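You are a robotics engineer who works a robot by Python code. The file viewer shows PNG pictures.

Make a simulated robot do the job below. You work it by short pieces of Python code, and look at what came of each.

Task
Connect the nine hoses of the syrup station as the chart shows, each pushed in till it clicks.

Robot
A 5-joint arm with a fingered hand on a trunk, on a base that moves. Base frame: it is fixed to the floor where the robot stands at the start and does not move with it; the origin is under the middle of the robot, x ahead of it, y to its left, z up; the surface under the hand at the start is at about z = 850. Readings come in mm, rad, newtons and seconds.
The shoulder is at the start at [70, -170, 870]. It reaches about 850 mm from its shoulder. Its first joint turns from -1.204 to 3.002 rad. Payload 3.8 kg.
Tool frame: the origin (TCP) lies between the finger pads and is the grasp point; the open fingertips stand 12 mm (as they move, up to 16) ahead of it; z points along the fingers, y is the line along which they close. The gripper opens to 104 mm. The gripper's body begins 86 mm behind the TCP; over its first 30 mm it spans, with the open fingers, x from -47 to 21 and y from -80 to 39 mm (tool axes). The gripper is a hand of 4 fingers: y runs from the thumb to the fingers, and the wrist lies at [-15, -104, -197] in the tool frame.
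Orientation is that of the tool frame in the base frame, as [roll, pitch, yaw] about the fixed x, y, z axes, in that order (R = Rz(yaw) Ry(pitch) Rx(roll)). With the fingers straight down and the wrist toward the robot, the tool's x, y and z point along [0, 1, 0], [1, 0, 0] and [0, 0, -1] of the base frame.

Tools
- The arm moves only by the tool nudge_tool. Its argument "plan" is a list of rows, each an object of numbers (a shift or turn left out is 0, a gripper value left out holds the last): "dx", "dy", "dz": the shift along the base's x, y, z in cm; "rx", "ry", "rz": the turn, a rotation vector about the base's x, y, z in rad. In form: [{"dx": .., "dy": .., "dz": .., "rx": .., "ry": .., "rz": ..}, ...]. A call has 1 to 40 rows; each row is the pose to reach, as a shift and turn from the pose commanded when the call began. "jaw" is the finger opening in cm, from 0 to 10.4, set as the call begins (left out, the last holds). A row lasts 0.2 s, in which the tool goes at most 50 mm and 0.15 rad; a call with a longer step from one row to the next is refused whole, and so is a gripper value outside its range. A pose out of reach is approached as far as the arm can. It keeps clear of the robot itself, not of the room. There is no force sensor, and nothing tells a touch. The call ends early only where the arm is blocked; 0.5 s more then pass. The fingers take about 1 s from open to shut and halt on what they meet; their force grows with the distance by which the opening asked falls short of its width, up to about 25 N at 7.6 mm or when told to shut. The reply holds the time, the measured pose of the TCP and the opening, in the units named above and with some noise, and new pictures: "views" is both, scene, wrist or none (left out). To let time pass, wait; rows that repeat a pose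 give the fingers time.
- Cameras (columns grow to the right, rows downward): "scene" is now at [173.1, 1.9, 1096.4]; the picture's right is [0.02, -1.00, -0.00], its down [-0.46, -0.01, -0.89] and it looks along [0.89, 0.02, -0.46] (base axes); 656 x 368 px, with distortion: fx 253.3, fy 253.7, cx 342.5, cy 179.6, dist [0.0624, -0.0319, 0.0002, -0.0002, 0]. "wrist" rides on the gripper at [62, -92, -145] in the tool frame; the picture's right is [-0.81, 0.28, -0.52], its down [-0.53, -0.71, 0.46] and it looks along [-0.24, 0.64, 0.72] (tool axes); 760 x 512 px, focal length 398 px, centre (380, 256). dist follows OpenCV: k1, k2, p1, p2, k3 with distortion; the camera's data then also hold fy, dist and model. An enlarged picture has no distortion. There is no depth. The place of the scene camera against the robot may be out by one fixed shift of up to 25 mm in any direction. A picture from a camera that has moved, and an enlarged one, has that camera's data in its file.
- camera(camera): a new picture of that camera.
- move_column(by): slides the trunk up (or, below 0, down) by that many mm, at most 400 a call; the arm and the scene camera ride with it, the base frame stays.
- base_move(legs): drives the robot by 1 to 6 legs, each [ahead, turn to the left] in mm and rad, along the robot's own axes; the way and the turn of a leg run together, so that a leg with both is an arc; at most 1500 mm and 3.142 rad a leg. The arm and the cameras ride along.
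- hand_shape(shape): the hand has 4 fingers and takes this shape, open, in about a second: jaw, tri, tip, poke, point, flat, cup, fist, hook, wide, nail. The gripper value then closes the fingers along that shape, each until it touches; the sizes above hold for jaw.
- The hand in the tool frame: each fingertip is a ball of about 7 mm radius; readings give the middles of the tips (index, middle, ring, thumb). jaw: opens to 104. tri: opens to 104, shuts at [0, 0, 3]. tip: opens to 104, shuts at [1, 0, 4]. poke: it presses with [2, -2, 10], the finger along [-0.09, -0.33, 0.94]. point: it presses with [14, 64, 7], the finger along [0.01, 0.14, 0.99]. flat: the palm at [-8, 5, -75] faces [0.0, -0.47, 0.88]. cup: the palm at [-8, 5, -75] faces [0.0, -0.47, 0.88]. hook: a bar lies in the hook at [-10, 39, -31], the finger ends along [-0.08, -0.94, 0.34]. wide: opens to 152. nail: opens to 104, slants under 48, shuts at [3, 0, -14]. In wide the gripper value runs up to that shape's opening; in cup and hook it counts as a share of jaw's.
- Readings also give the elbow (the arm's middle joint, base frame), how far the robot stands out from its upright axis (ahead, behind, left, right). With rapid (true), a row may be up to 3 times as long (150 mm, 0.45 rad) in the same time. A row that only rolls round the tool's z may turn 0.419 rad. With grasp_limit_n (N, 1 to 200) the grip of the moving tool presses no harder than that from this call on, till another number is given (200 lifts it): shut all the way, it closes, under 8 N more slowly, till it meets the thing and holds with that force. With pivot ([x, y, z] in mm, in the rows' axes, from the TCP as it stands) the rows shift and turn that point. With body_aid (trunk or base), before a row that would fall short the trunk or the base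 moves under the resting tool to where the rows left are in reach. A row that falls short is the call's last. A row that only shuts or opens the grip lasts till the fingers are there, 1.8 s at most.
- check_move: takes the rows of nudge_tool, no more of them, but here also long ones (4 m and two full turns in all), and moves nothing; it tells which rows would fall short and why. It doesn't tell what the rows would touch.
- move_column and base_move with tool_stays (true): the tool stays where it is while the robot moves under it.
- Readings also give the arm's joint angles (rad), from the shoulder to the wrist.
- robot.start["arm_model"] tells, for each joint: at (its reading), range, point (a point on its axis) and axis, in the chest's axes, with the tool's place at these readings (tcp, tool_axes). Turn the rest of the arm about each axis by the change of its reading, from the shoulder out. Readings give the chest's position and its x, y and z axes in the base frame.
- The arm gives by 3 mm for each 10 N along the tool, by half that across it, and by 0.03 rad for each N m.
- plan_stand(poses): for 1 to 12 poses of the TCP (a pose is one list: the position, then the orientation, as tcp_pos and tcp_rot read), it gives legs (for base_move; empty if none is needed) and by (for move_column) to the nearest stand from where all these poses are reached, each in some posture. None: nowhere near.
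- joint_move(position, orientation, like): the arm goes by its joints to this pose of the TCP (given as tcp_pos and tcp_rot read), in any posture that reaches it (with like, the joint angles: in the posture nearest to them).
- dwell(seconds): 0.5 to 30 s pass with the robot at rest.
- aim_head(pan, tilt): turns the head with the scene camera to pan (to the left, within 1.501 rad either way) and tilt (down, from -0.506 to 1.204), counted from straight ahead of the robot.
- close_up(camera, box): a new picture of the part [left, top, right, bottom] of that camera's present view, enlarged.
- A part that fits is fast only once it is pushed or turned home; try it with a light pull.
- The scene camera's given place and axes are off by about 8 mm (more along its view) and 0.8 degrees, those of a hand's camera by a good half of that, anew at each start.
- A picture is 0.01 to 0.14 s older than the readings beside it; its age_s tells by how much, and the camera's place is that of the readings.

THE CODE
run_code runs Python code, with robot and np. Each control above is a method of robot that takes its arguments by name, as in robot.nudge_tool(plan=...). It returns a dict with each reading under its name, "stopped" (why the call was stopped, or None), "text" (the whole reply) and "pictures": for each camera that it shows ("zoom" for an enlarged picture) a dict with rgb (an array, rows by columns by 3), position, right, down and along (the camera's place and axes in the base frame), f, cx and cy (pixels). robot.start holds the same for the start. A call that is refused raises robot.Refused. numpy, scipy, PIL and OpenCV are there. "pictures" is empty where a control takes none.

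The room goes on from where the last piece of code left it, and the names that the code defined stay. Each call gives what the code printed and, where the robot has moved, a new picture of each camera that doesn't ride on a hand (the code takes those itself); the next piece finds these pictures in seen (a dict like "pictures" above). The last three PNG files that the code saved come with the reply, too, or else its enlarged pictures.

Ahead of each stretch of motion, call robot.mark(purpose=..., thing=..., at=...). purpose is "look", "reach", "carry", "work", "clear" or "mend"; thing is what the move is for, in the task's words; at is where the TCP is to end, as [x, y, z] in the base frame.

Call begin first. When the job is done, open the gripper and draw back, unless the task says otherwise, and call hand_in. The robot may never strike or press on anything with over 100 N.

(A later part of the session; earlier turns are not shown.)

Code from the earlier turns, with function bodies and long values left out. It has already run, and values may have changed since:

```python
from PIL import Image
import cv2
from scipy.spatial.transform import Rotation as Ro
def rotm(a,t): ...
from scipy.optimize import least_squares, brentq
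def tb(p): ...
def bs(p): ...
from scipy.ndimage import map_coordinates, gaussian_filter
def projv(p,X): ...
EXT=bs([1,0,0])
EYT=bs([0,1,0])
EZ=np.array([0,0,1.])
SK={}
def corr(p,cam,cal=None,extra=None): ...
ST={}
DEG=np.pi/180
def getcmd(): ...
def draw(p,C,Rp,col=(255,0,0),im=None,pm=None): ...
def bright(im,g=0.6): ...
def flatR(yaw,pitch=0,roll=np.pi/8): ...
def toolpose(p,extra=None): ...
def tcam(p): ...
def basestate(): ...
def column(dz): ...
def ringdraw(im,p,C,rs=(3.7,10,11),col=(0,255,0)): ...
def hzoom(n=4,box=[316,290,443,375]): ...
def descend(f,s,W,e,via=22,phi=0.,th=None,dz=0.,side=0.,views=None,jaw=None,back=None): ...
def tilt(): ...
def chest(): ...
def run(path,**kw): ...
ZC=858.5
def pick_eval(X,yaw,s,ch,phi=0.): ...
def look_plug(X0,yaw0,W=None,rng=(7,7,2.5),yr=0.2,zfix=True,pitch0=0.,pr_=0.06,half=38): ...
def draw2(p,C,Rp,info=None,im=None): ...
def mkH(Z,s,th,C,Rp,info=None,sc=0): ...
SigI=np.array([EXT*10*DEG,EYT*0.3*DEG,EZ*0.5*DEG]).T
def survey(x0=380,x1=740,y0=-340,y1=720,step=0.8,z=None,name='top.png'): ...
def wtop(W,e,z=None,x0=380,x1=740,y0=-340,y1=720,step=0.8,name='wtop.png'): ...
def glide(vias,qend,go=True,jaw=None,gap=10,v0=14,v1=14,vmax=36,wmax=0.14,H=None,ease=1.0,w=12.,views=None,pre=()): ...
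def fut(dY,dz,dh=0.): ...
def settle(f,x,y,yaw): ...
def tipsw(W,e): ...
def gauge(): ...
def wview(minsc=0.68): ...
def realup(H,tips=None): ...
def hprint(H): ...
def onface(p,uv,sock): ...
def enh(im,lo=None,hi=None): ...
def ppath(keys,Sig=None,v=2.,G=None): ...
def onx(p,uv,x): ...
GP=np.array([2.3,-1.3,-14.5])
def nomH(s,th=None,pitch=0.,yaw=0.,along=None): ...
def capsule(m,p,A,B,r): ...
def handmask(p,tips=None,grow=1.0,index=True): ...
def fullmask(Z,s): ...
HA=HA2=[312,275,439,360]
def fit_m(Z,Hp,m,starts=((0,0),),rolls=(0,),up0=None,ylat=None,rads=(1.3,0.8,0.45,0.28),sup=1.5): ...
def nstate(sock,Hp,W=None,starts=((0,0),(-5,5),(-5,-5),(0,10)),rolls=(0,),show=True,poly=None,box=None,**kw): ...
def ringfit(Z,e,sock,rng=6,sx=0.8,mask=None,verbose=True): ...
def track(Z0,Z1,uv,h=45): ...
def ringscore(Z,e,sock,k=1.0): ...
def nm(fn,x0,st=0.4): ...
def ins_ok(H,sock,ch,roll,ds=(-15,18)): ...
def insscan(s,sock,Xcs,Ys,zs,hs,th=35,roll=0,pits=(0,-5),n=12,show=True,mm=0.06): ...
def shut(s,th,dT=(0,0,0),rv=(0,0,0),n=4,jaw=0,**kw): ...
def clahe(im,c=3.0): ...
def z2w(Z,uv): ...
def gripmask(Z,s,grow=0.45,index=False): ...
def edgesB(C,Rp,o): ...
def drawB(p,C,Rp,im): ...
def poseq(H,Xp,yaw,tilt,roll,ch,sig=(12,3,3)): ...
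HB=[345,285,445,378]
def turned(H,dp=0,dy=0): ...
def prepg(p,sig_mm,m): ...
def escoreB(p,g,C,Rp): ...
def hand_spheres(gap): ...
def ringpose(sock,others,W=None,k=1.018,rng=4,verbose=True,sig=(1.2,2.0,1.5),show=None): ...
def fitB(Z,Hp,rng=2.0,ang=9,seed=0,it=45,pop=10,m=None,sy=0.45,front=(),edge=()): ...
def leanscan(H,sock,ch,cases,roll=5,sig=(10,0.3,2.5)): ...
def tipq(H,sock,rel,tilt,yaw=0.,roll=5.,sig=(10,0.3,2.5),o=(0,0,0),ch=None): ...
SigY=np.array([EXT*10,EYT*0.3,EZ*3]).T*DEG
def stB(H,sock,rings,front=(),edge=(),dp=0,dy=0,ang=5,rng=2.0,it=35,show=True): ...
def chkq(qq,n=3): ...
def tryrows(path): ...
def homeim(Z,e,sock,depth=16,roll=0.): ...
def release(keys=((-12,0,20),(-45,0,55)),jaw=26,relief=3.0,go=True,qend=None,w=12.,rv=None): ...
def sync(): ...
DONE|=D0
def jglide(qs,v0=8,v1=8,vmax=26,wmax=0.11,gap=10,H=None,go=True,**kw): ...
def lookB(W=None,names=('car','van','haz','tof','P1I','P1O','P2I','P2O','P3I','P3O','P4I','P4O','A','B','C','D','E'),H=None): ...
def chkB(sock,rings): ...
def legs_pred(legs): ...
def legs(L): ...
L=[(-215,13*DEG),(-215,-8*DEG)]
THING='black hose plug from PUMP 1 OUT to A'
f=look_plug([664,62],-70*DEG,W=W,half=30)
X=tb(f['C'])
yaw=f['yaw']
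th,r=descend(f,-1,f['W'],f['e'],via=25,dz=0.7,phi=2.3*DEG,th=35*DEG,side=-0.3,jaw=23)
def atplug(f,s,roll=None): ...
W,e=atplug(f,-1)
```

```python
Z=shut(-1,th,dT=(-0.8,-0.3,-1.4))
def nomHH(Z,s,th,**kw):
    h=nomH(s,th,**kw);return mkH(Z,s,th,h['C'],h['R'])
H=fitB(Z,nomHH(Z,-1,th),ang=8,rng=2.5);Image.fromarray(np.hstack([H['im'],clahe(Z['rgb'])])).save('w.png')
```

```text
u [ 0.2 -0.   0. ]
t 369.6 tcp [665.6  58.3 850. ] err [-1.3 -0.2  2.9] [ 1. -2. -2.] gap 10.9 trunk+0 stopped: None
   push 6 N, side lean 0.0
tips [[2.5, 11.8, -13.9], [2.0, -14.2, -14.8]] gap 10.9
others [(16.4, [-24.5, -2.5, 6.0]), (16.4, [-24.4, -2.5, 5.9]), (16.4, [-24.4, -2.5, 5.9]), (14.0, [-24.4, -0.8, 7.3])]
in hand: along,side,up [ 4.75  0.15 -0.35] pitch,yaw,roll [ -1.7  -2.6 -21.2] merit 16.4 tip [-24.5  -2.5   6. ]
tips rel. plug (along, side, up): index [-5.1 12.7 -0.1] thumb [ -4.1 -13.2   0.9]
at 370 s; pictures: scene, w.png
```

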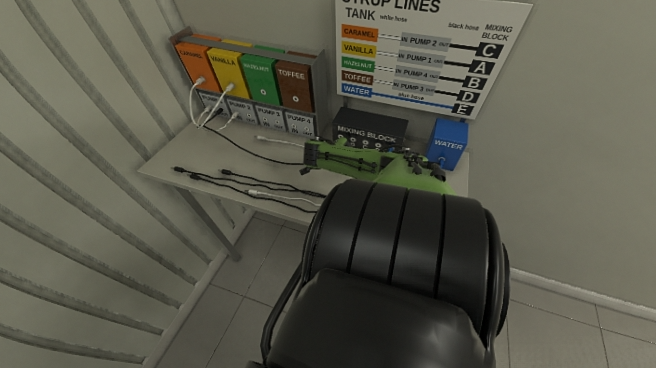

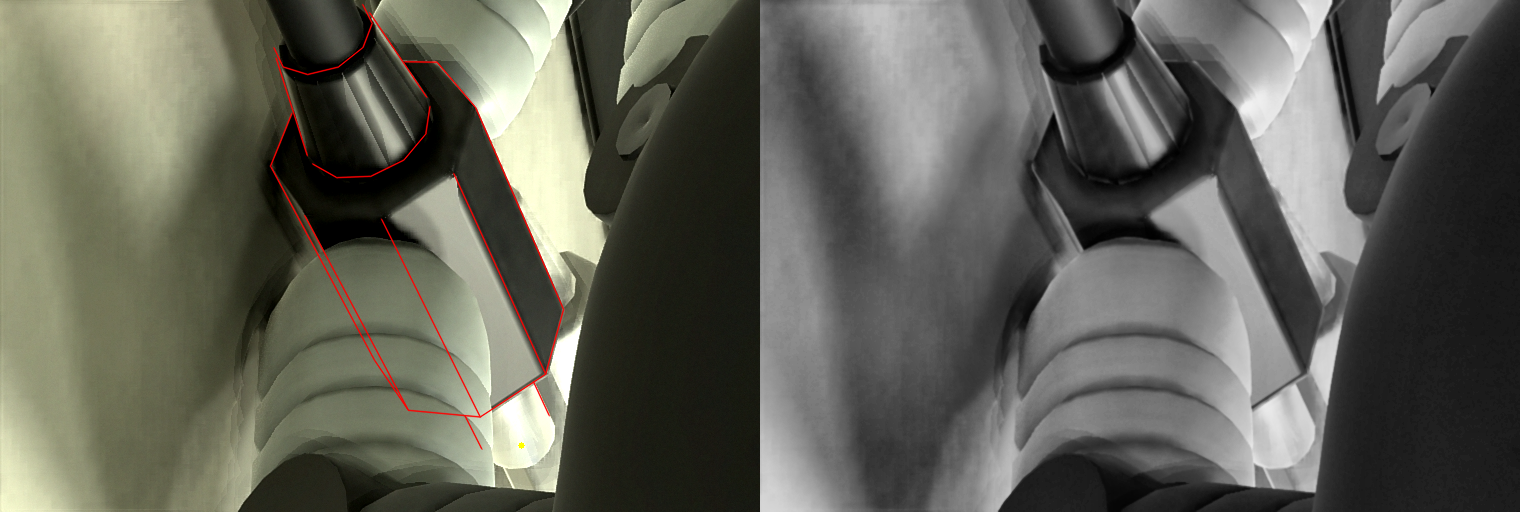

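```python
Hp=turned(H,-4,0)
qe=tipq(Hp,'A',(-12,0,0),1,roll=3,o=(0,-1.3,0.5))
robot.mark(purpose='carry',thing=THING,at=[float(v) for v in qe['P']])
r=glide([(659,76,880),(664,100,897)],qe['q'],H=H,v0=8,v1=8,vmax=22,wmax=0.12,views='wrist');gauge()
Z=lookB(r['pictures']['wrist'],H=Hp)
```

```text
tip (-12, 0, 0) roll -1 tilt 1.0 yaw -0.1 theta 34 [-0.71  1.29  1.2  -0.08  0.85] m 0.45 (29.1, 'ringPIP', 'mix')
rows 12 min clear (13.5, 'thDist', 'table') min margin 0.39
t 372.9 tcp [694.3 120.3 884.3] err [ 0.5  0.5 -0.3] [-2. -3.  1.] gap 8.8 trunk+0 stopped: None
   push 0 N, side lean -0.2
tips [[3.8, 10.2, -12.9], [2.4, -12.8, -15.2]] gap 8.8
at 374 s; pictures: scene, w.png
```

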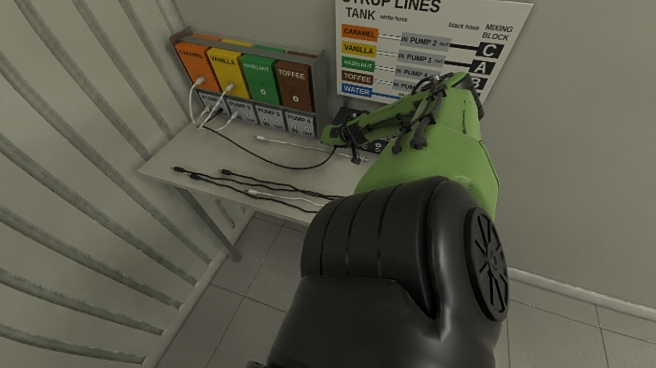

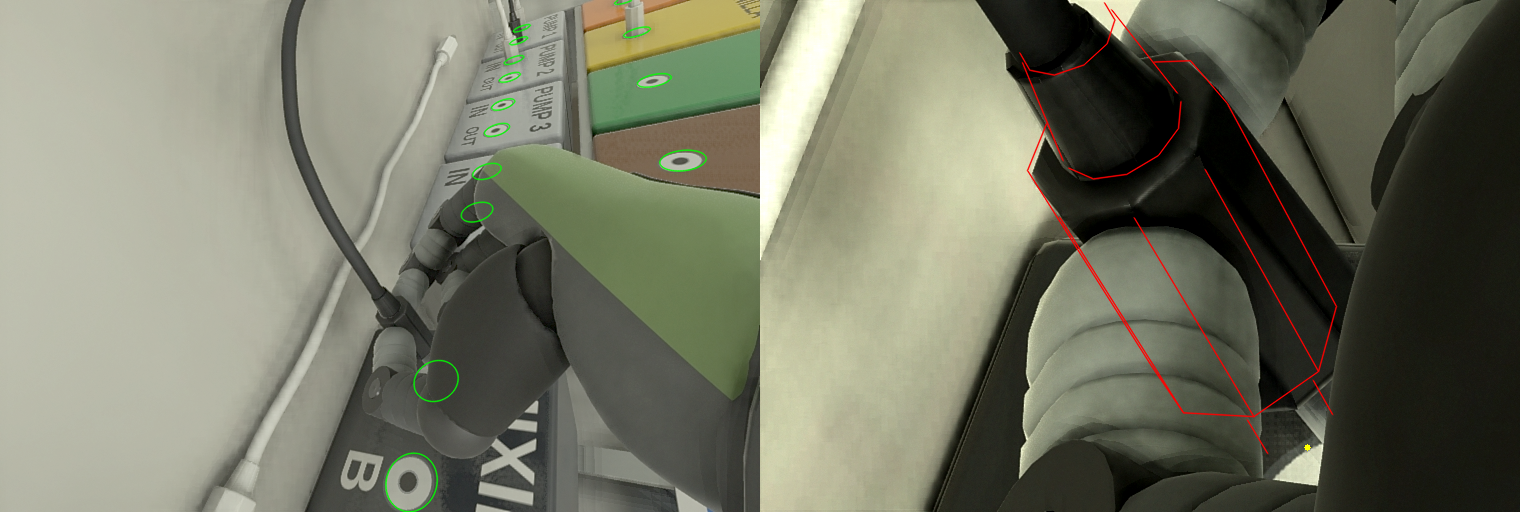

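```python
def enh(im,lo=None,hi=None,g=None):
    x=im.astype(np.float32);l=np.percentile(x,1) if lo is None else lo;h=np.percentile(x,99) if hi is None else hi
    x=np.clip((x-l)/(h-l),0,1);g=GAM[0] if g is None else g
    return (x**g*255).astype(np.uint8)
GAM=[0.45]
def ringscore(Z,e,sock,k=1.018):
    p=corr(Z,'wrist',extra=e);L=gaussian_filter(np.log(Z['rgb'].astype(np.float32).mean(2)+10),1.5)
    an=np.linspace(0,2*np.pi,72,endpoint=False);U=np.outer(np.cos(an),EYT)+np.outer(np.sin(an),EZ);h,w=L.shape;dark=sock in 'ABCDE' or sock=='tof'
    def sc(d,k=k):
        rs=np.array([11.45,10.5,9.55,10.15,9.85])*k
        Cn=SK[sock]+bs(d);uv=projv(p,(Cn+rs[:,None,None]*U[None]).reshape(-1,3)).astype(np.float32).reshape(len(rs),-1,2)
        v=cv2.remap(L,uv[...,0],uv[...,1],cv2.INTER_LINEAR,borderMode=cv2.BORDER_REPLICATE)
        ok=((uv[...,0]>0)&(uv[...,0]<w-1)&(uv[...,1]>0)&(uv[...,1]<h-1)).all(0)
        if dark:return ((np.clip(0.25*(v[2]-v[1]),-0.05,0.2)+np.clip(0.2*(v[4]-v[3]),-0.05,0.2))*ok).mean()
        return (np.clip(np.minimum(v[0]-v[1],v[2]-v[1])+0.3*(v[2]-v[1]),-0.1,0.35)*ok).mean()
    return sc,p
Z=hzoom(4,HB)
Hn=max([fitB(Z,turned(H,dp,dy),ang=6,rng=2.0,seed=1) for dp,dy in ((-9,3),(-6,7))],key=lambda h:h['sc'])
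W,e,scs=ringpose(None,['B','P3O','tof','haz'],show='z.png');Pt,Rt=toolpose(W,e)
print('tip',tb(Pt+Rt@Hn['tip']-SK['A']).round(1),'axis',(np.arcsin(tb(Rt@Hn['e'])[1:])/DEG).round(1),'tool-cmd',tb(Pt-getcmd()[0]).round(1))
Image.fromarray(np.hstack([ringdraw(Hn['im'].copy(),corr(Z,'wrist',extra=e),SK['A'],rs=(3.7,10.18)),enh(Z['rgb'])])).save('w.png')
```

```text
others [(15.1, [-25.2, 3.1, 1.3]), (14.7, [-26.0, 3.7, 2.2]), (14.7, [-26.1, 3.6, 2.2]), (11.5, [-29.1, -0.3, 0.5])]
in hand: along,side,up [2.76 0.76 1.58] pitch,yaw,roll [ -6.    7.2 -19.4] merit 15.1 tip [-25.2   3.1   1.3]
tips rel. plug (along, side, up): index [-2.  11.  -3.6] thumb [ -4.9 -11.8  -0.6]
others [(15.0, [-25.2, 3.1, 1.4]), (14.8, [-25.6, 3.2, 1.6]), (14.4, [-25.2, 3.7, 1.7]), (13.6, [-26.7, 3.8, 2.6])]
in hand: along,side,up [2.85 0.83 1.54] pitch,yaw,roll [ -6.    7.1 -19.4] merit 15.1 tip [-25.2   3.1   1.4]
tips rel. plug (along, side, up): index [-2.1 11.  -3.5] thumb [ -5.  -11.8  -0.5]
ring offset [1.52 0.03 0.78] {'B': 0.16, 'P3O': 0.35, 'haz': 0.18}
tip [-14.4   5.8   1.5] axis [9.7 1.3] tool-cmd [-0.1 -1.   0.1]
at 377 s; pictures: z.png, w.png
```

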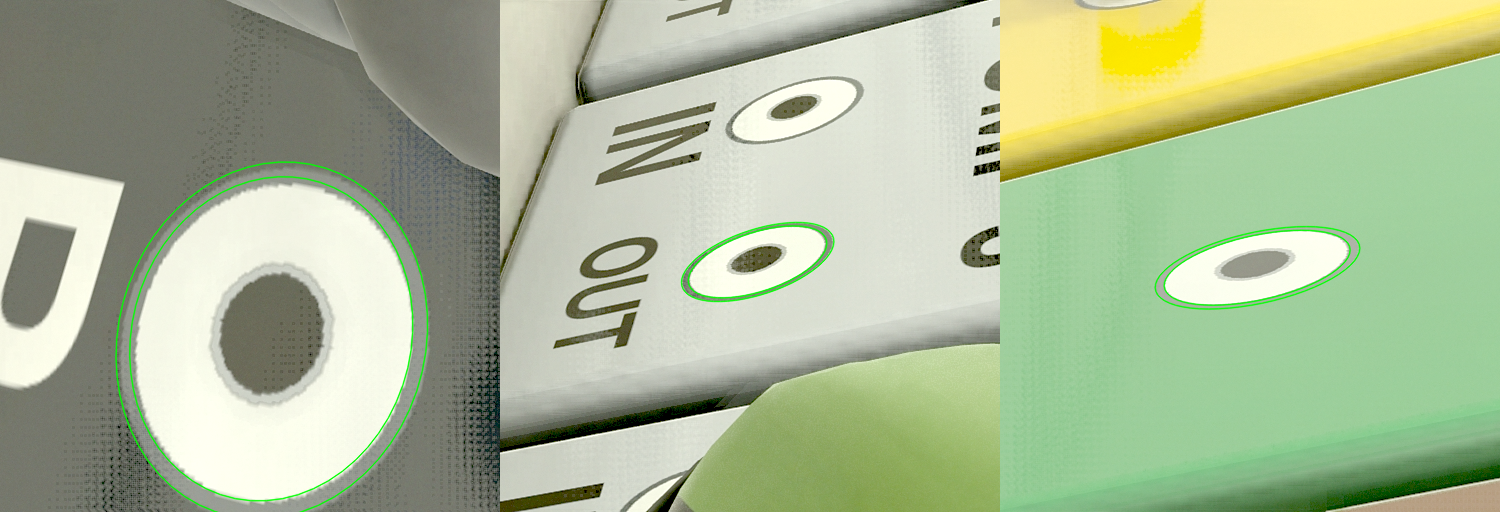

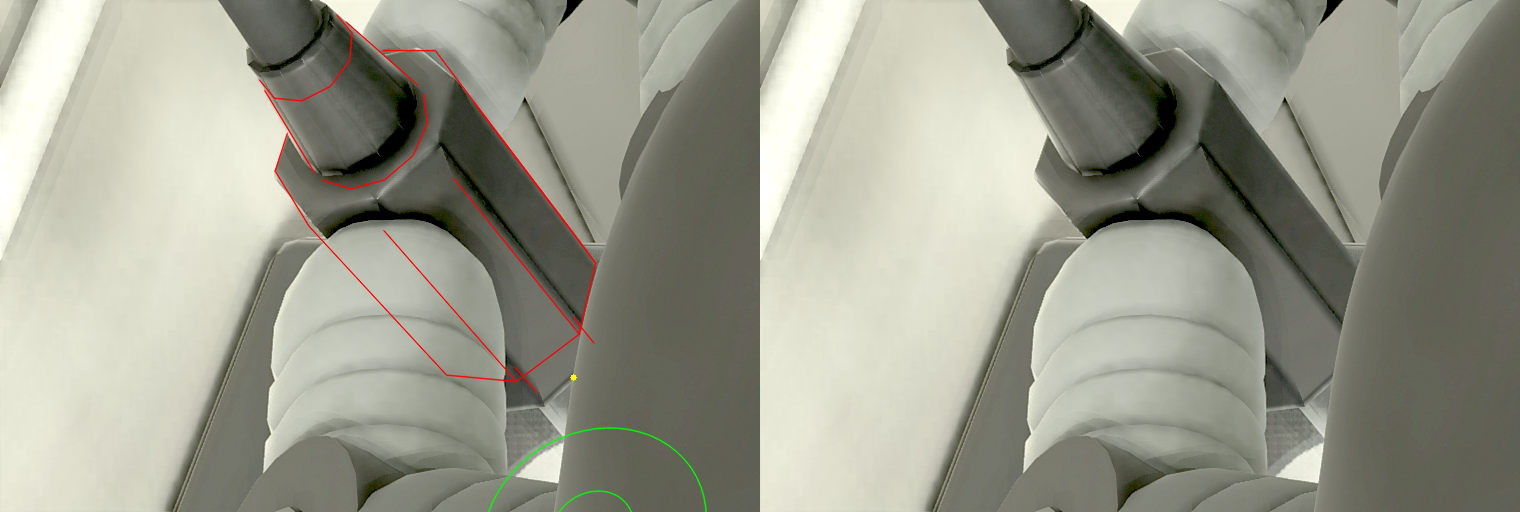

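```python
def fitM(Z,Hp,front=(),rear=(),edge=(),tip=None,pin=(),sy=0.5,show=True):
    """plug pose from hand-picked picture points: front corners, rear corners (where the bevel starts), points on long edges"""
    p=tcam(Z);t=np.array(Z.get('tips',ST['tips']))[[0,3]];y0=0.5*((t[0,1]+t[1,1])/2-0.2)+0.5*-1.7;an=np.pi/8+np.arange(8)*np.pi/4
    A=lambda x:np.array(x,float).reshape(-1,2);front,rear,edge,pin=A(front),A(rear),A(edge),A(pin)
    def pose(x):return Hp['C']+x[:3],Ro.from_rotvec(x[3:6]/15).as_matrix()@Hp['R']@rotm(np.array([1.,0,0]),x[6]/8)
    def res(x):
        C,R=pose(x);e=R[:,0];V=8*(np.outer(np.cos(an),R[:,1])+np.outer(np.sin(an),R[:,2]));w=p['position']-C;w=w-e*(w@e);w/=np.linalg.norm(w);k=np.argsort(-(V@w))[:5];V=V[k[V[k]@w>-3.2]]
        F=projv(p,C+13*e+V);B=projv(p,C-11.8*e+V);r=[]
        for P_,pts,wt in ((F,front,1/1.5),(B,rear,1/2.5)):
            for a in pts:d=P_-a;r+=list(d[np.argmin((d**2).sum(1))]*wt)
        d=F-B;n=np.stack([d[:,1],-d[:,0]],1)/np.linalg.norm(d,axis=1)[:,None]
        for a in edge:d_=((a-F)*n).sum(1);r.append(d_[np.argmin(abs(d_))]/1.5)
        tt=np.cross(e,w)
        for a in pin:
            c=[]
            for g in (1,-1):
                u=projv(p,np.array([C+e*14+g*tt*3.18,C+e*27+g*tt*3.18]));dd=u[1]-u[0];c.append((a-u[0])@np.array([dd[1],-dd[0]])/np.linalg.norm(dd))
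            r.append(min(c,key=abs)/1.5)
        if tip is not None:r+=list((projv(p,C+29*e)-tip)/4)
        Xp=C+e*((GP-C)@e);return np.concatenate([r,[(Xp[1]-y0)/sy],x*[.05,.05,.05,.05,.05,.05,.02]])
    rs=sorted([least_squares(res,np.array([0,0,0,0,0,0,ro])) for ro in np.arange(-3,3.2,0.8)],key=lambda q:q.cost);q=rs[0]
    C,R=pose(q.x);H=mkH(Z,Hp['s'],Hp['th'],C,R,None,10);cov=np.linalg.pinv(q.jac.T@q.jac)
    J=np.array([((lambda c,r_:c+29*r_[:,0])(*pose(q.x+1e-4*v))-H['tip'])/1e-4 for v in np.eye(7)]).T
    print('cost',[round(r_.cost,1) for r_ in rs[:4]],'tip sd',np.sqrt(np.diag(J@cov@J.T)).round(2));hprint(H);realup(H)
    H['im']=drawB(p,C,R,enh(Z['rgb'])) if Hp['s']<0 else draw2(p,C,R,None,im=enh(Z['rgb']));return H
Hn=fitM(Z,turned(H,-10,2),front=[(543,405)],rear=[(441,145),(380,198)],edge=[(470,97),(595,260),(470,182),(583,325),(508,363)])
print('tip',tb(Pt+Rt@Hn['tip']-SK['A']).round(1),'axis',(np.arcsin(tb(Rt@Hn['e'])[1:])/DEG).round(1))
Image.fromarray(ringdraw(Hn['im'].copy(),corr(Z,'wrist',extra=e),SK['A'],rs=(3.7,10.18))).save('w.png')
Z1=hzoom(1,HB);print(track(Z,Z1,(535,395),25),track(Z,Z1,(300,60),40))
```

```text
cost [np.float64(2.7), np.float64(2.7), np.float64(2.7), np.float64(2.7)] tip sd [0.45 0.39 0.55]
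in hand: along,side,up [ 3.07 -0.32  2.18] pitch,yaw,roll [-14.8  -3.   18.8] merit 10.0 tip [-28.   -3.1  -2.8]
tips rel. plug (along, side, up): index [-4.9 11.6 -3.2] thumb [ -3.3 -11.4  -0.9]
tip [-14.   -0.2   6.7] axis [-0.2 10.3]
(array([0, 0]), 0.998775839805603) (array([0, 0]), 0.9983030557632446)
at 377 s; pictures: w.png
```

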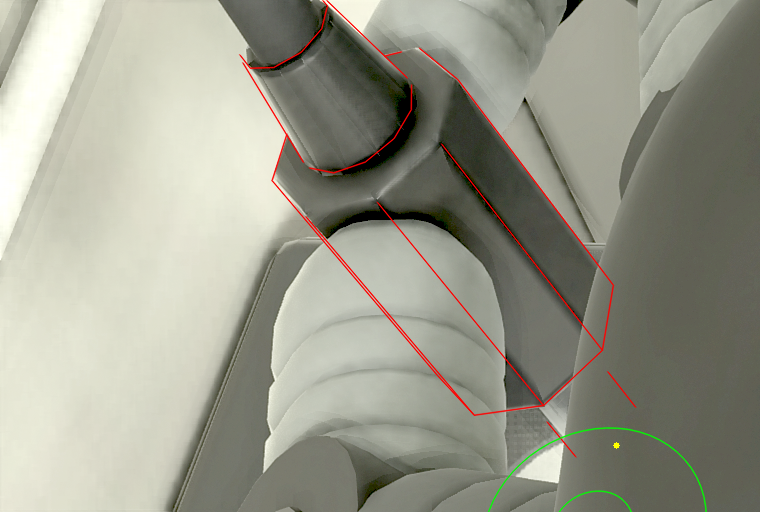

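```python
def approach(H,Z,rel,ax,sock,tilt1=3.,yaw1=0.,feat=(),depth=3.5,tol=5,stop=-3.0,Sig=None,box=None):
    """rel: tip rel. socket now; ax: (yaw,tilt) now"""
    Sig=SigY if Sig is None else Sig;box=box or (HB if H['s']<0 else HA);dT=np.array([stop,0,0])-np.array(rel,float);rv=(0,ax[1]-tilt1,yaw1-ax[0])
    r=run(ppath([(dT*[0.6,1,1],rv,4.0),(dT,rv,3.0)],G=H['tip'],Sig=Sig))
    if r is None:return None
    Z1=hzoom(1,box);ds=[track(Z,Z1,uv,h) for uv,h in feat];print('moved',[(d.tolist(),round(m,2)) for d,m in ds])
    if any(np.abs(d).max()>tol for d,m in ds):
        print('NOT ENTERED: plug shifted');Image.fromarray(np.hstack([drawB(tcam(Z1),H['C'],H['R'],enh(Z1['rgb'])) if H['s']<0 else draw2(tcam(Z1),H['C'],H['R'],None,im=enh(Z1['rgb'])),enh(Z1['rgb'])])).save('w.png');return Z1
    robot.mark(purpose='work',thing='push the '+THING.replace(' to ',' into '),at=[float(v) for v in ST['P']+18*EXT])
    r=run(ppath([((depth-stop,0,0),(0,0,0),2.4)],G=H['tip'],Sig=Sig));gauge();print('lean',tilt().round(2));return True
def track(Z0,Z1,uv,h=30,r=40):
    u,v=int(uv[0]),int(uv[1]);f=lambda Z:np.log(Z['rgb'].astype(np.float32).mean(2)+8);a,b=f(Z0),f(Z1)
    u0,v0=max(u-h,0),max(v-h,0);T=a[v0:v+h,u0:u+h];U0,V0=max(u0-r,0),max(v0-r,0)
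    res=cv2.matchTemplate(b[V0:v+h+r,U0:u+h+r],T,cv2.TM_CCOEFF_NORMED);_,mx,_,loc=cv2.minMaxLoc(res)
    return np.array([loc[0]+U0-u0,loc[1]+V0-v0]),mx
def instate(H,sock,rings):
    Z=hzoom(1,HB if H['s']<0 else HA);W,e,scs=ringpose(None,rings);Pt,Rt=toolpose(W,e);print('tip',tb(Pt+Rt@H['tip']-SK[sock]).round(1),'axis',(np.arcsin(tb(Rt@H['e'])[1:])/DEG).round(1),'GP',tb(Pt+Rt@GP-SK[sock]).round(1),'tool-cmd',tb(Pt-getcmd()[0]).round(1),'theta %.0f'%(np.arcsin(Rt[:,2]@EXT)/DEG))
    im=drawB(tcam(Z),H['C'],H['R'],enh(Z['rgb'])) if H['s']<0 else draw2(tcam(Z),H['C'],H['R'],None,im=enh(Z['rgb']))
    Image.fromarray(np.hstack([ringdraw(im,corr(Z,'wrist',extra=e),SK[sock],rs=(3.7,10.18,11.2)),enh(Z['rgb'])])).save('w.png');return Z,W,e
H=Hn;RA=['B','P3O','haz']
ok=approach(H,Z,(-13.7,0.4,6.4),(-0.2,10.3),'A',tilt1=4,feat=[((540,398),18),((300,60),35)])
if ok is True:Z,W,e=instate(H,'A',RA)
```

```text
rows 6 u [ 0.72 -0.02 -0.03] q [-0.61  1.22  1.03  0.17  0.86] (14.9, 'ringPIP', 'mix')
t 378.8 tcp [703.7 123.1 881.6] err [1.  1.8 0.6] [2. 2. 1.] gap 8.3 trunk+0 stopped: None
   push -1 N, side lean -0.0
moved [([7, -2], 0.87), ([-13, 18], 0.88)]
NOT ENTERED: plug shifted
at 380 s; pictures: scene, w.png
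```

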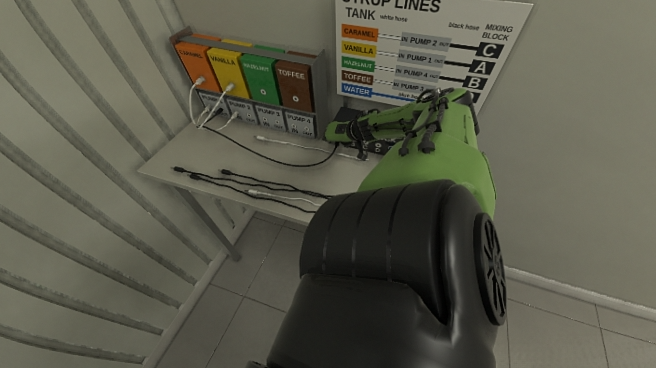

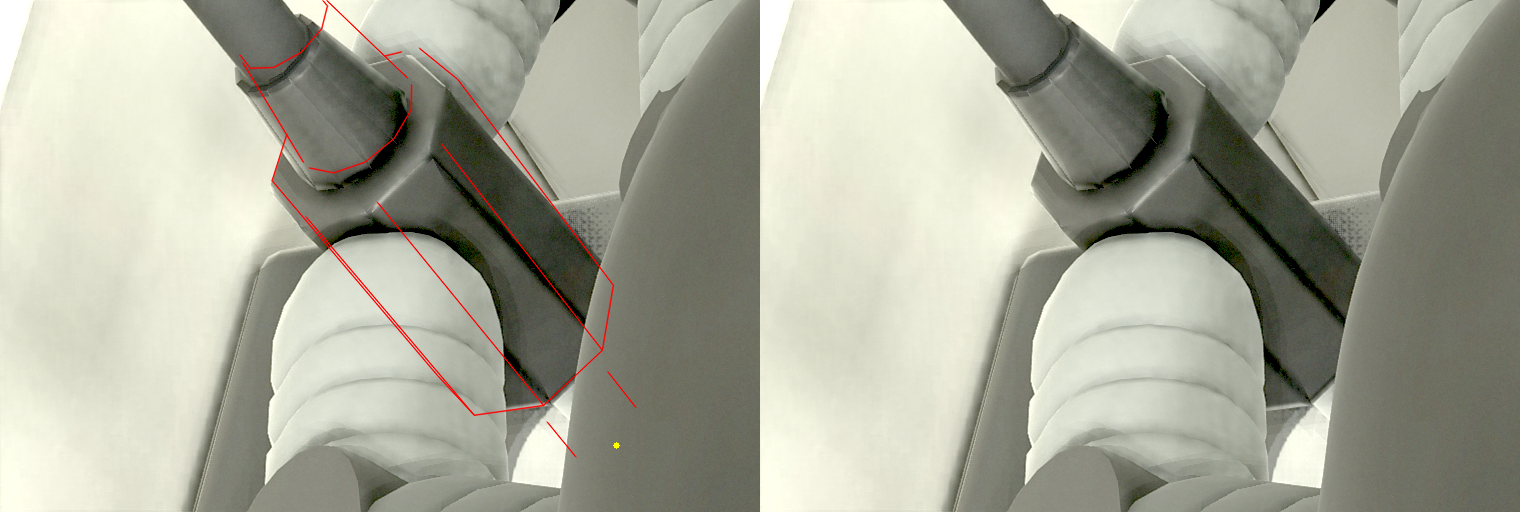

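```python
Z1=ok;Z=hzoom(1,HB);print(track(Z1,Z,(545,395),18),track(Z1,Z,(290,75),35))
Hn=fitM(Z1,turned(H,-2,3),front=[(551,400)],rear=[(434,156),(371,211)],edge=[(470,113),(600,260),(470,197),(586,323),(507,352)])
W,e,scs=ringpose(None,RA,show='z.png');Pt,Rt=toolpose(W,e)
print('tip',tb(Pt+Rt@Hn['tip']-SK['A']).round(1),'axis',(np.arcsin(tb(Rt@Hn['e'])[1:])/DEG).round(1),'tool-cmd',tb(Pt-getcmd()[0]).round(1))
Image.fromarray(np.hstack([ringdraw(drawB(tcam(Z),Hn['C'],Hn['R'],enh(Z['rgb'])),corr(Z,'wrist',extra=e),SK['A'],rs=(3.7,10.18)),enh(Z['rgb'])])).save('w.png')
```

```text
(array([-14,   9]), 0.8766436576843262) (array([-19,   0]), 0.9312198162078857)
cost [np.float64(4.1), np.float64(4.1), np.float64(4.6), np.float64(4.6)] tip sd [0.47 0.4  0.58]
in hand: along,side,up [3.92 0.24 2.06] pitch,yaw,roll [-17.1  -0.1  20.7] merit 10.0 tip [-29.1  -1.1  -3.2]
tips rel. plug (along, side, up): index [-5.3 11.9 -3.1] thumb [ -4.7 -11.7  -0.2]
ring offset [0.08 0.12 0.93] {'B': 0.21, 'P3O': 0.33, 'haz': 0.11}
tip [-2.5  1.9  2.4] axis [2.  6.4] tool-cmd [ 0.  -0.4  1.1]
at 383 s; pictures: z.png, w.png
```

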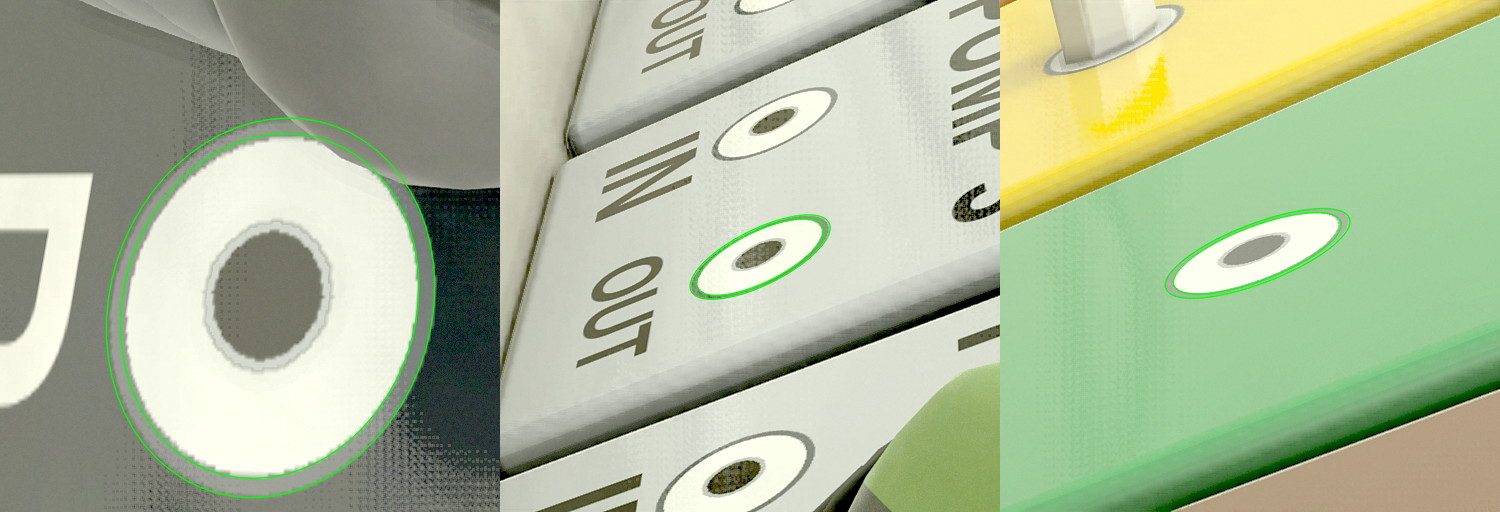

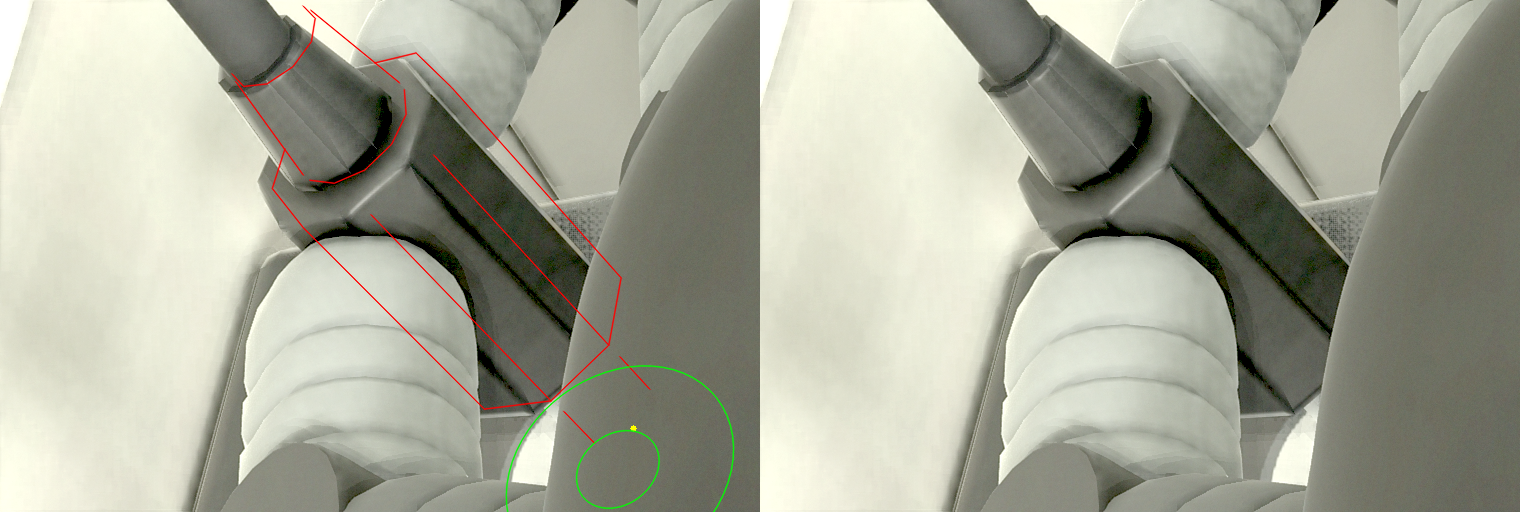

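```python
def retrack(ref,Z):
    out={}
    for k in ('front','rear','edge','pin'):
        pts=[]
        for uv in ref.get(k,()):
            d,m=track(ref['Z'],Z,uv,13 if k=='front' else 18 if k=='rear' else 12,r=32 if k!='edge' and k!='pin' else 20)
            if m>0.6:pts.append(np.array(uv)+d)
        out[k]=pts
    return out
def enter2(ref,H,sock,Pt,Rt,depth=3.5,bias=(0,0),tilt1=None,yaw1=None,Sig=None,box=None,maxoff=4.5):
    """Pt,Rt: measured tool pose (robot at rest since). Fresh picture, refit if the plug has shifted, and go in at once."""
    Z=hzoom(1,box or (HB if H['s']<0 else HA));ds=[track(ref['Z'],Z,uv,18)[0] for uv in list(ref['front'])+list(ref.get('rear',()))]
    if np.abs(ds).max()>2:
        pts=retrack(ref,Z);print('shifted',[d.tolist() for d in ds]);H=fitM(Z,H,**pts)
    rel=tb(Pt+Rt@H['tip']-SK[sock]);ax=np.arcsin(tb(Rt@H['e'])[1:])/DEG;print('tip',rel.round(1),'axis',ax.round(1))
    if np.abs(rel[1:]).max()>maxoff or rel[0]>-0.7:print('NOT ENTERED');Image.fromarray(H['im']).save('w.png');return H,False
    rv=(0,0 if tilt1 is None else ax[1]-tilt1,0 if yaw1 is None else yaw1-ax[0]);x1=max(0,-2.2-rel[0])
    robot.mark(purpose='work',thing='push the '+THING.replace(' to ',' into '),at=[float(v) for v in ST['P']+18*EXT])
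    dT=np.array([x1,bias[0]-rel[1],bias[1]-rel[2]])
    run(ppath([(dT,rv,4.0),(dT+[depth-rel[0]-x1,0,0],rv,2.5)],G=H['tip'],Sig=SigY if Sig is None else Sig));gauge();print('lean',tilt().round(2));return H,True
ref=dict(Z=Z,front=[(535,412)],rear=[(412,167),(346,222)],edge=[(460,122),(580,256),(450,207),(563,324),(490,367)])
Hn=fitM(Z,Hn,**{k:v for k,v in ref.items() if k!='Z'})
H,ok=enter2(ref,Hn,'A',Pt,Rt,bias=(-0.3,0.3))
if ok:Z,W,e=instate(H,'A',RA)
```

```text
cost [np.float64(0.5), np.float64(0.5), np.float64(0.5), np.float64(0.5)] tip sd [0.46 0.39 0.56]
in hand: along,side,up [ 4.45 -0.25  1.05] pitch,yaw,roll [-18.9  -1.1 -20.4] merit 10.0 tip [-29.2  -2.1  -2.9]
tips rel. plug (along, side, up): index [-5.8 12.3 -1.7] thumb [ -4.7 -11.3   1. ]
tip [-2.2  1.   2.1] axis [0.8 8.1]
rows 4 u [ 0.15 -0.   -0.01] q [-0.57  1.19  0.98  0.21  0.83] (9.1, 'ringPIP', 'mix')
t 384.7 tcp [709.1 121.5 879.8] err [0.7 1.  0.5] [-2. -3.  0.] gap 8.4 trunk+0 stopped: None
   push 3 N, side lean 0.4
tips [[3.0, 9.7, -13.1], [3.2, -13.8, -15.2]] gap 8.4
lean [-0.36  0.4 ]
ring offset [1.18 1.02 0.44] {'B': 0.1, 'P3O': 0.32, 'haz': 0.12}
tip [ 1.9 -0.7 -1.4] axis [0.6 8.3] GP [-31.4  -0.9  -5.8] tool-cmd [-1.6 -0.8 -0.6] theta 27
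at 387 s; pictures: scene, w.png
```

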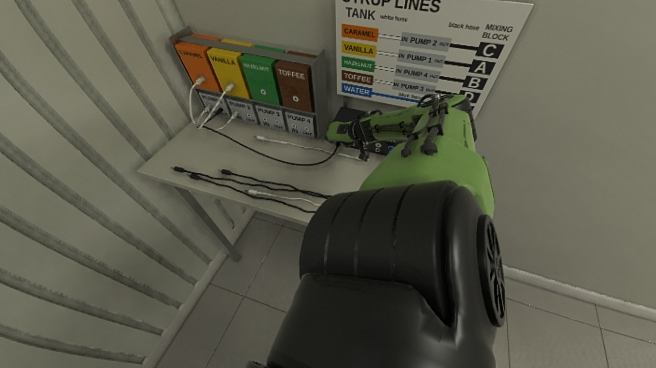

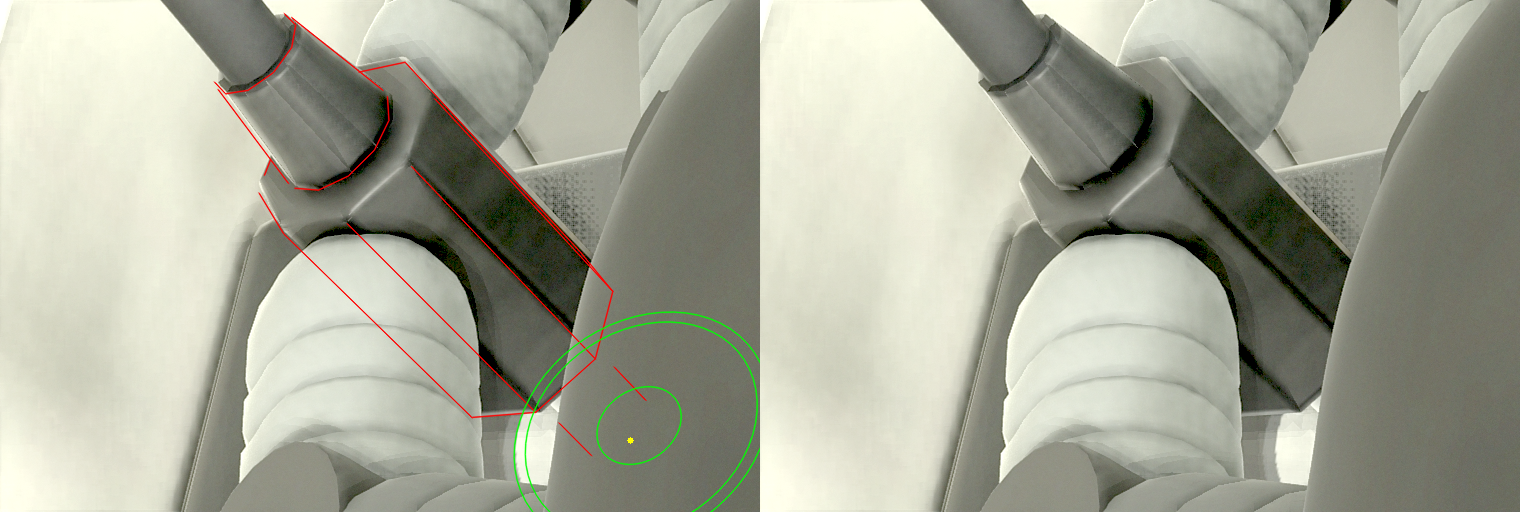

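```python
path=ppath([((2.5,0.3,4.0),(0,-5,0),2.2),((10,-1.5,4.4),(0,-10,0),3.0),((18,-3.5,4.4),(0,-14,0),3.0)],Sig=SigY)
r=run(path);gauge();print(tilt())
chkB('A',RA)
```

```text
rows 9 u [-0.92  0.02  0.  ] q [-0.58  1.21  1.08 -0.05  0.61] (1.0, 'ringPIP', 'mix')
t 389.7 tcp [722.2 119.8 885. ] err [-6.7  4.3 -0.7] [2. 2. 4.] gap 8.2 trunk+0 stopped: None
   push 12 N, side lean 1.0
tips [[2.9, 10.9, -12.1], [4.8, -13.4, -15.0]] gap 8.2
[-1.669  1.002]
ring offset [1.13 0.9  1.05] {'B': 0.23, 'P3O': 0.33, 'haz': 0.06}
GP [-20.3  -0.7  -1.3] tool-cmd [-8.5  3.  -0.6]
at 390 s; pictures: scene, w.png
```

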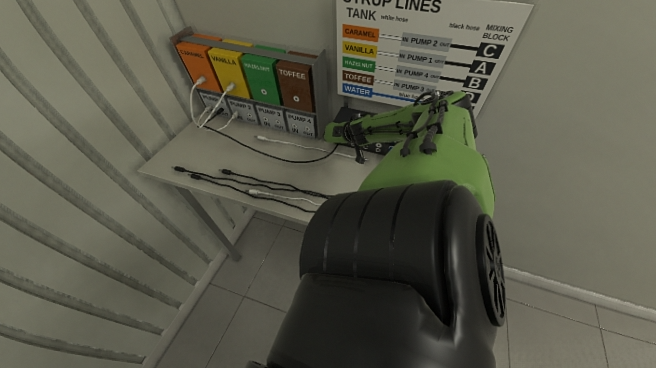

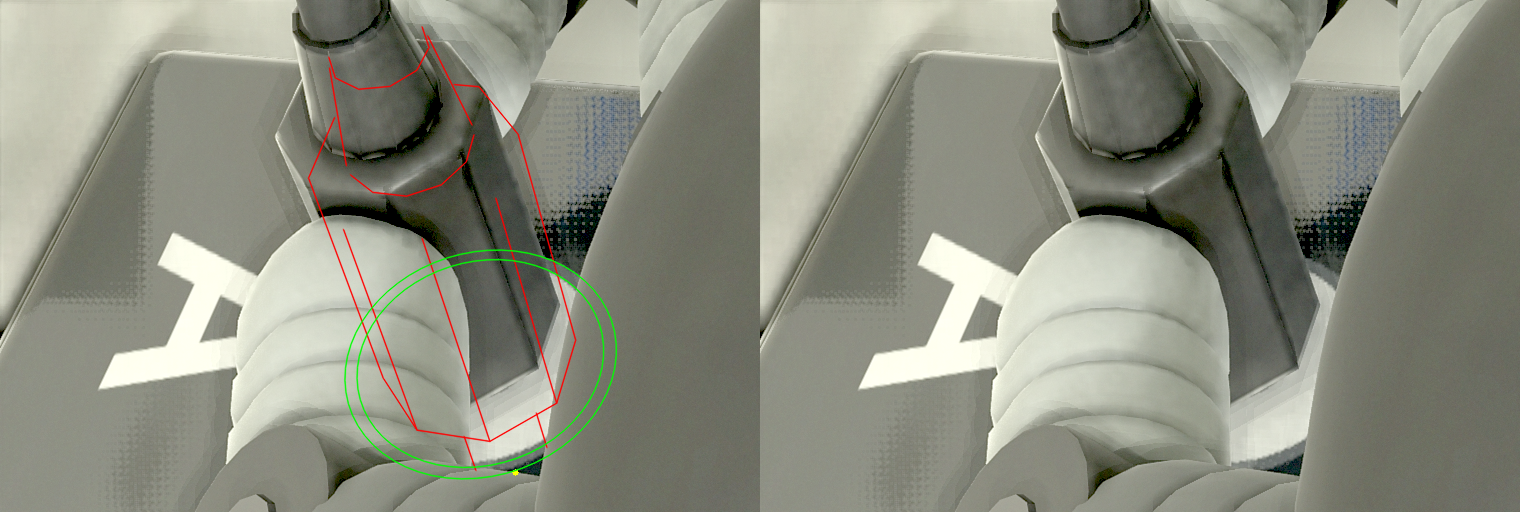

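```python
path=ppath([((0.5,0.6,1.3),(0,-1,0),1.5),((6,0.2,1.3),(0,-2,0),2.5)],Sig=SigY)
r=run(path);gauge();print(tilt())
chkB('A',RA)
```

```text
rows 5 u [-0.07  0.   -0.  ] q [-0.56  1.2   1.06 -0.06  0.56] (-3.6, 'ringPIP', 'mix')
t 391.2 tcp [727.9 119.1 885.9] err [-7.3  3.5 -1.5] [6. 5. 6.] gap 8.8 trunk+0 stopped: None
   push 15 N, side lean 1.1
tips [[4.0, 10.8, -13.9], [6.9, -13.0, -16.3]] gap 8.8
[-1.981  1.055]
ring offset [ 0.57  0.29 -0.36] {'B': 0.2, 'P3O': 0.33, 'haz': 0.06}
GP [-14.2  -1.   -0.3] tool-cmd [-8.4  2.5 -1. ]
at 391 s; pictures: scene, w.png
```

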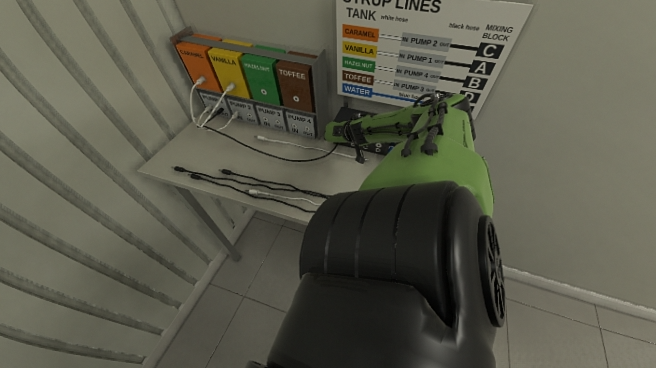

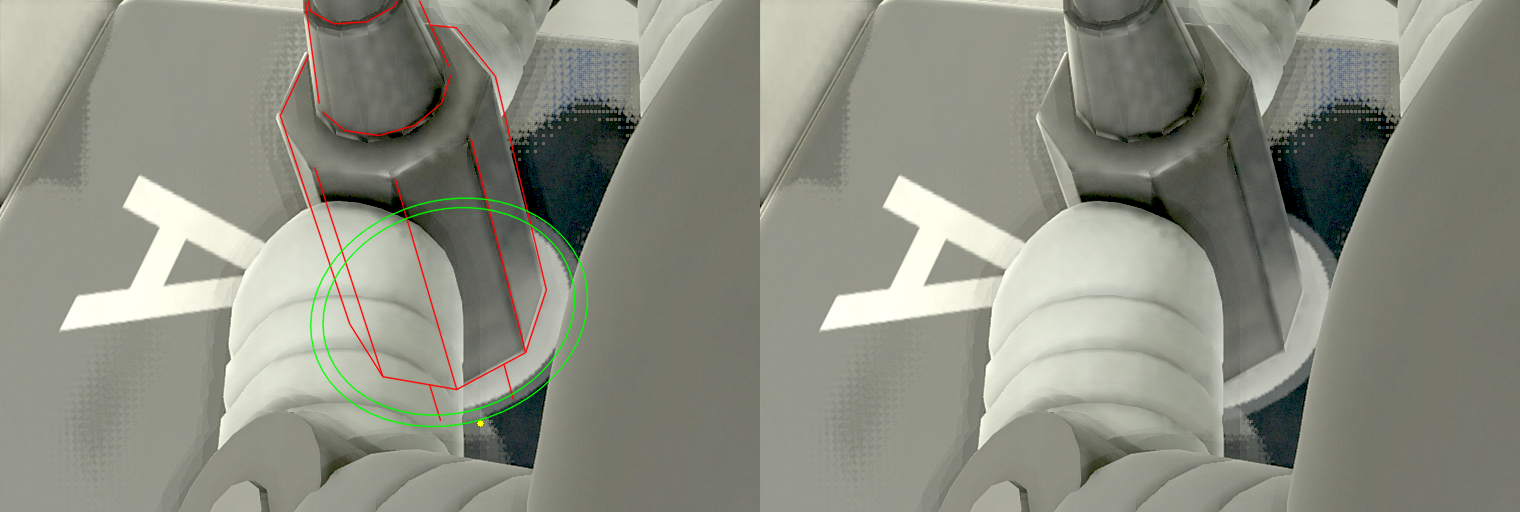

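```python
def pulltest(sock,s,press=1.5,back=13.0,lat=5.0,what=None,box=None):
    box=box or (HB if s<0 else HA);Sg=SigY if s<0 else SigI
    if press:run(ppath([((press,0,0),(0,0,0),2)],Sig=Sg))
    Z0=hzoom(1,box)
    robot.mark(purpose='work',thing='try the %s with a light pull'%(what or THING),at=[float(v) for v in ST['P']-3*EXT])
    run(ppath([((-back,lat,0),(0,0,0),3.8)],Sig=Sg));gauge()
    Z1=hzoom(1,box);Image.fromarray(np.hstack([enh(Z0['rgb']),enh(Z1['rgb'])])).save('z.png')
pulltest('A',-1,what='black hose plug in A',back=13.5,lat=5.5)
```

```text
rows 1 u [ 0.03 -0.    0.  ] q [-0.55  1.19  1.05 -0.05  0.56] (-5.1, 'ringPIP', 'mix')
t 391.5 tcp [728.  119.3 885.9] err [-8.7  3.6 -1.5] [2. 2. 4.] gap 9.0 trunk+0 stopped: None
   push 17 N, side lean 0.7
rows 4 u [-0.06  0.   -0.  ] q [-0.57  1.2   1.12 -0.12  0.57] (-1.7, 'ringPIP', 'mix')
t 392.8 tcp [726.  119.9 885.5] err [ 2.8 -1.2 -1.9] [-1.  3. -2.] gap 7.8 trunk+0 stopped: None
   push -9 N, side lean 0.1
tips [[4.3, 11.5, -13.1], [4.9, -13.2, -14.7]] gap 7.8
at 393 s; pictures: scene, z.png
```

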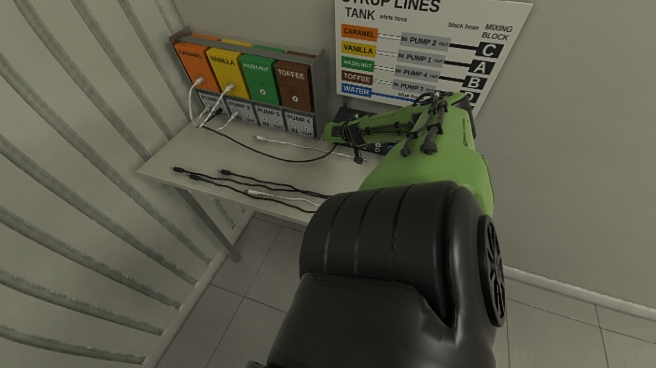

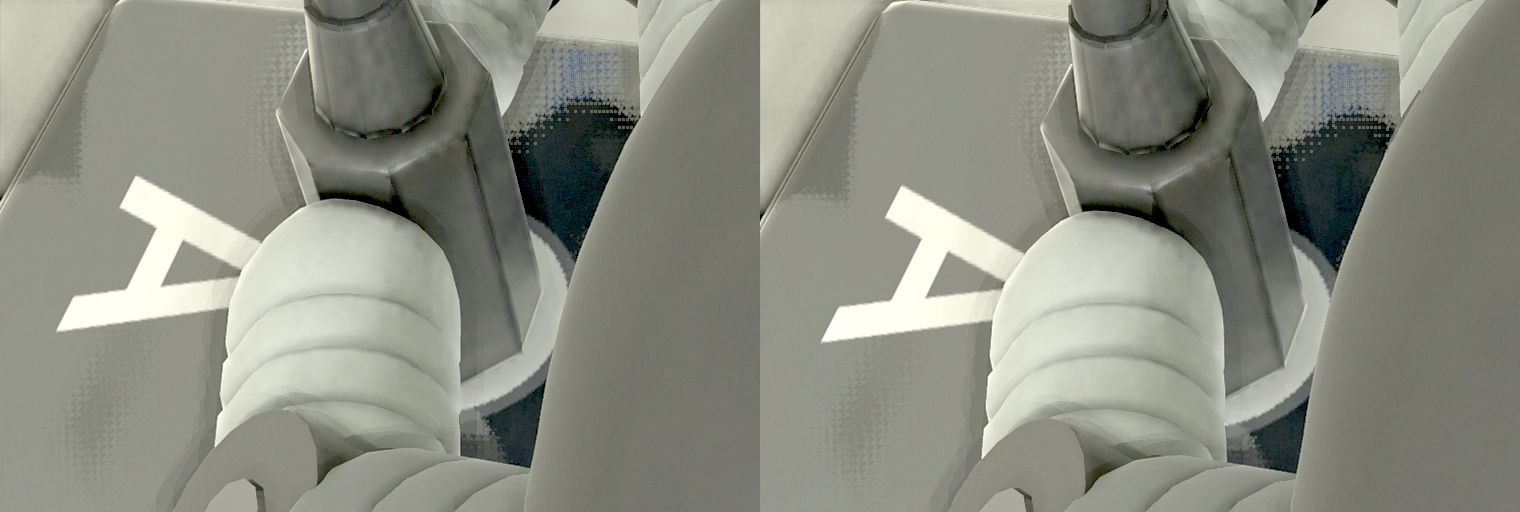

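```python
DONE.add('A');GAM[0]=0.8
print(basestate(),chest()[0])
for dh in (0,-5,-10):
  for dY in (130,160,190,220):
    for dz in (-100,-70,-40):
        ch=fut(dY,dz,dh*DEG);a=pick_eval([678,416],92*DEG,1,ch,-1.5*DEG);b=pick_eval([690,416],50*DEG,1,ch);c=[ins_ok(nomH(1,27*DEG,pitch=p_),'P4I',ch,10) for p_ in (2,-6)]
        if a is None or None in c:continue
        print(dh,dY,dz,'pick',float(a['th']),a['dev'][1:].tolist(),None if b is None else (float(b['th']),b['dev'][1:].tolist()),'ins',[(x['roll'],x['q3'],x['m']) for x in c])
```

```text
(np.float64(-14.872908592116211), np.float64(-190.0569956355476), np.float64(0.005938665366885143)) [ -45.535 -185.231 1342.6  ]
0 160 -70 pick 45.3 [-3.4, -0.8] (25.0, [1.4, 1.5]) ins [(6, 0.58, 0.2), (7, 0.37, 0.22)]
0 220 -40 pick 39.6 [-2.1, 0.2] (31.1, [-2.0, -1.2]) ins [(-4, 0.6, 0.18), (-3, 0.39, 0.21)]
-5 130 -100 pick 7.6 [-2.2, -4.6] (26.1, [6.5, 7.6]) ins [(15, 0.73, 0.17), (14, 0.54, 0.17)]
-5 160 -100 pick 47.8 [-4.4, -2.1] (25.0, [3.9, 4.2]) ins [(9, 0.81, 0.09), (8, 0.64, 0.09)]
-5 160 -70 pick 43.3 [-4.7, -3.1] (24.3, [5.1, 5.4]) ins [(10, 0.73, 0.18), (9, 0.54, 0.18)]
-5 160 -40 pick 36.5 [-5.0, -4.2] (23.9, [6.5, 6.8]) ins [(12, 0.63, 0.26), (11, 0.41, 0.29)]
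-5 190 -70 pick 44.5 [-3.7, -1.4] (23.9, [2.3, 2.2]) ins [(5, 0.8, 0.11), (4, 0.63, 0.11)]
-5 190 -40 pick 40.9 [-3.9, -2.3] (23.0, [3.8, 3.5]) ins [(6, 0.71, 0.21), (5, 0.51, 0.21)]
-5 220 -70 pick 43.1 [-2.7, -0.2] (25.6, [-0.4, -0.4]) ins [(-1, 0.86, 0.06), (-2, 0.7, 0.04)]
-5 220 -40 pick 40.9 [-3.1, -1.1] (23.7, [1.1, 0.9]) ins [(1, 0.77, 0.15), (0, 0.59, 0.14)]
-10 160 -100 pick 10.3 [-2.5, -4.6] (24.5, [7.4, 8.3]) ins [(15, 0.92, 0.1), (12, 0.76, 0.08)]
-10 160 -70 pick 13.5 [-2.6, -4.3] (23.7, [8.4, 9.2]) ins [(16, 0.85, 0.19), (13, 0.67, 0.17)]
-10 190 -100 pick 5.4 [-3.1, -5.5] (23.8, [5.0, 5.2]) ins [(10, 0.99, 0.03), (7, 0.84, 0.0)]
-10 190 -70 pick 9.4 [-3.4, -5.4] (22.8, [6.1, 6.1]) ins [(11, 0.92, 0.12), (8, 0.76, 0.09)]
-10 190 -40 pick 14.8 [-3.6, -5.0] (22.0, [7.3, 7.2]) ins [(12, 0.84, 0.21), (9, 0.66, 0.19)]
-10 220 -100 pick 46.7 [-3.8, -1.3] (23.7, [2.4, 2.3]) ins [(4, 1.06, -0.03), (2, 0.92, -0.06)]
-10 220 -70 pick 43.1 [-4.1, -2.3] (22.6, [3.6, 3.3]) ins [(5, 0.99, 0.05), (3, 0.84, 0.02)]
-10 220 -40 pick 38.4 [-4.3, -3.2] (21.5, [4.9, 4.4]) ins [(7, 0.92, 0.14), (4, 0.75, 0.12)]
at 393 s; pictures: none, as the robot has not moved
```

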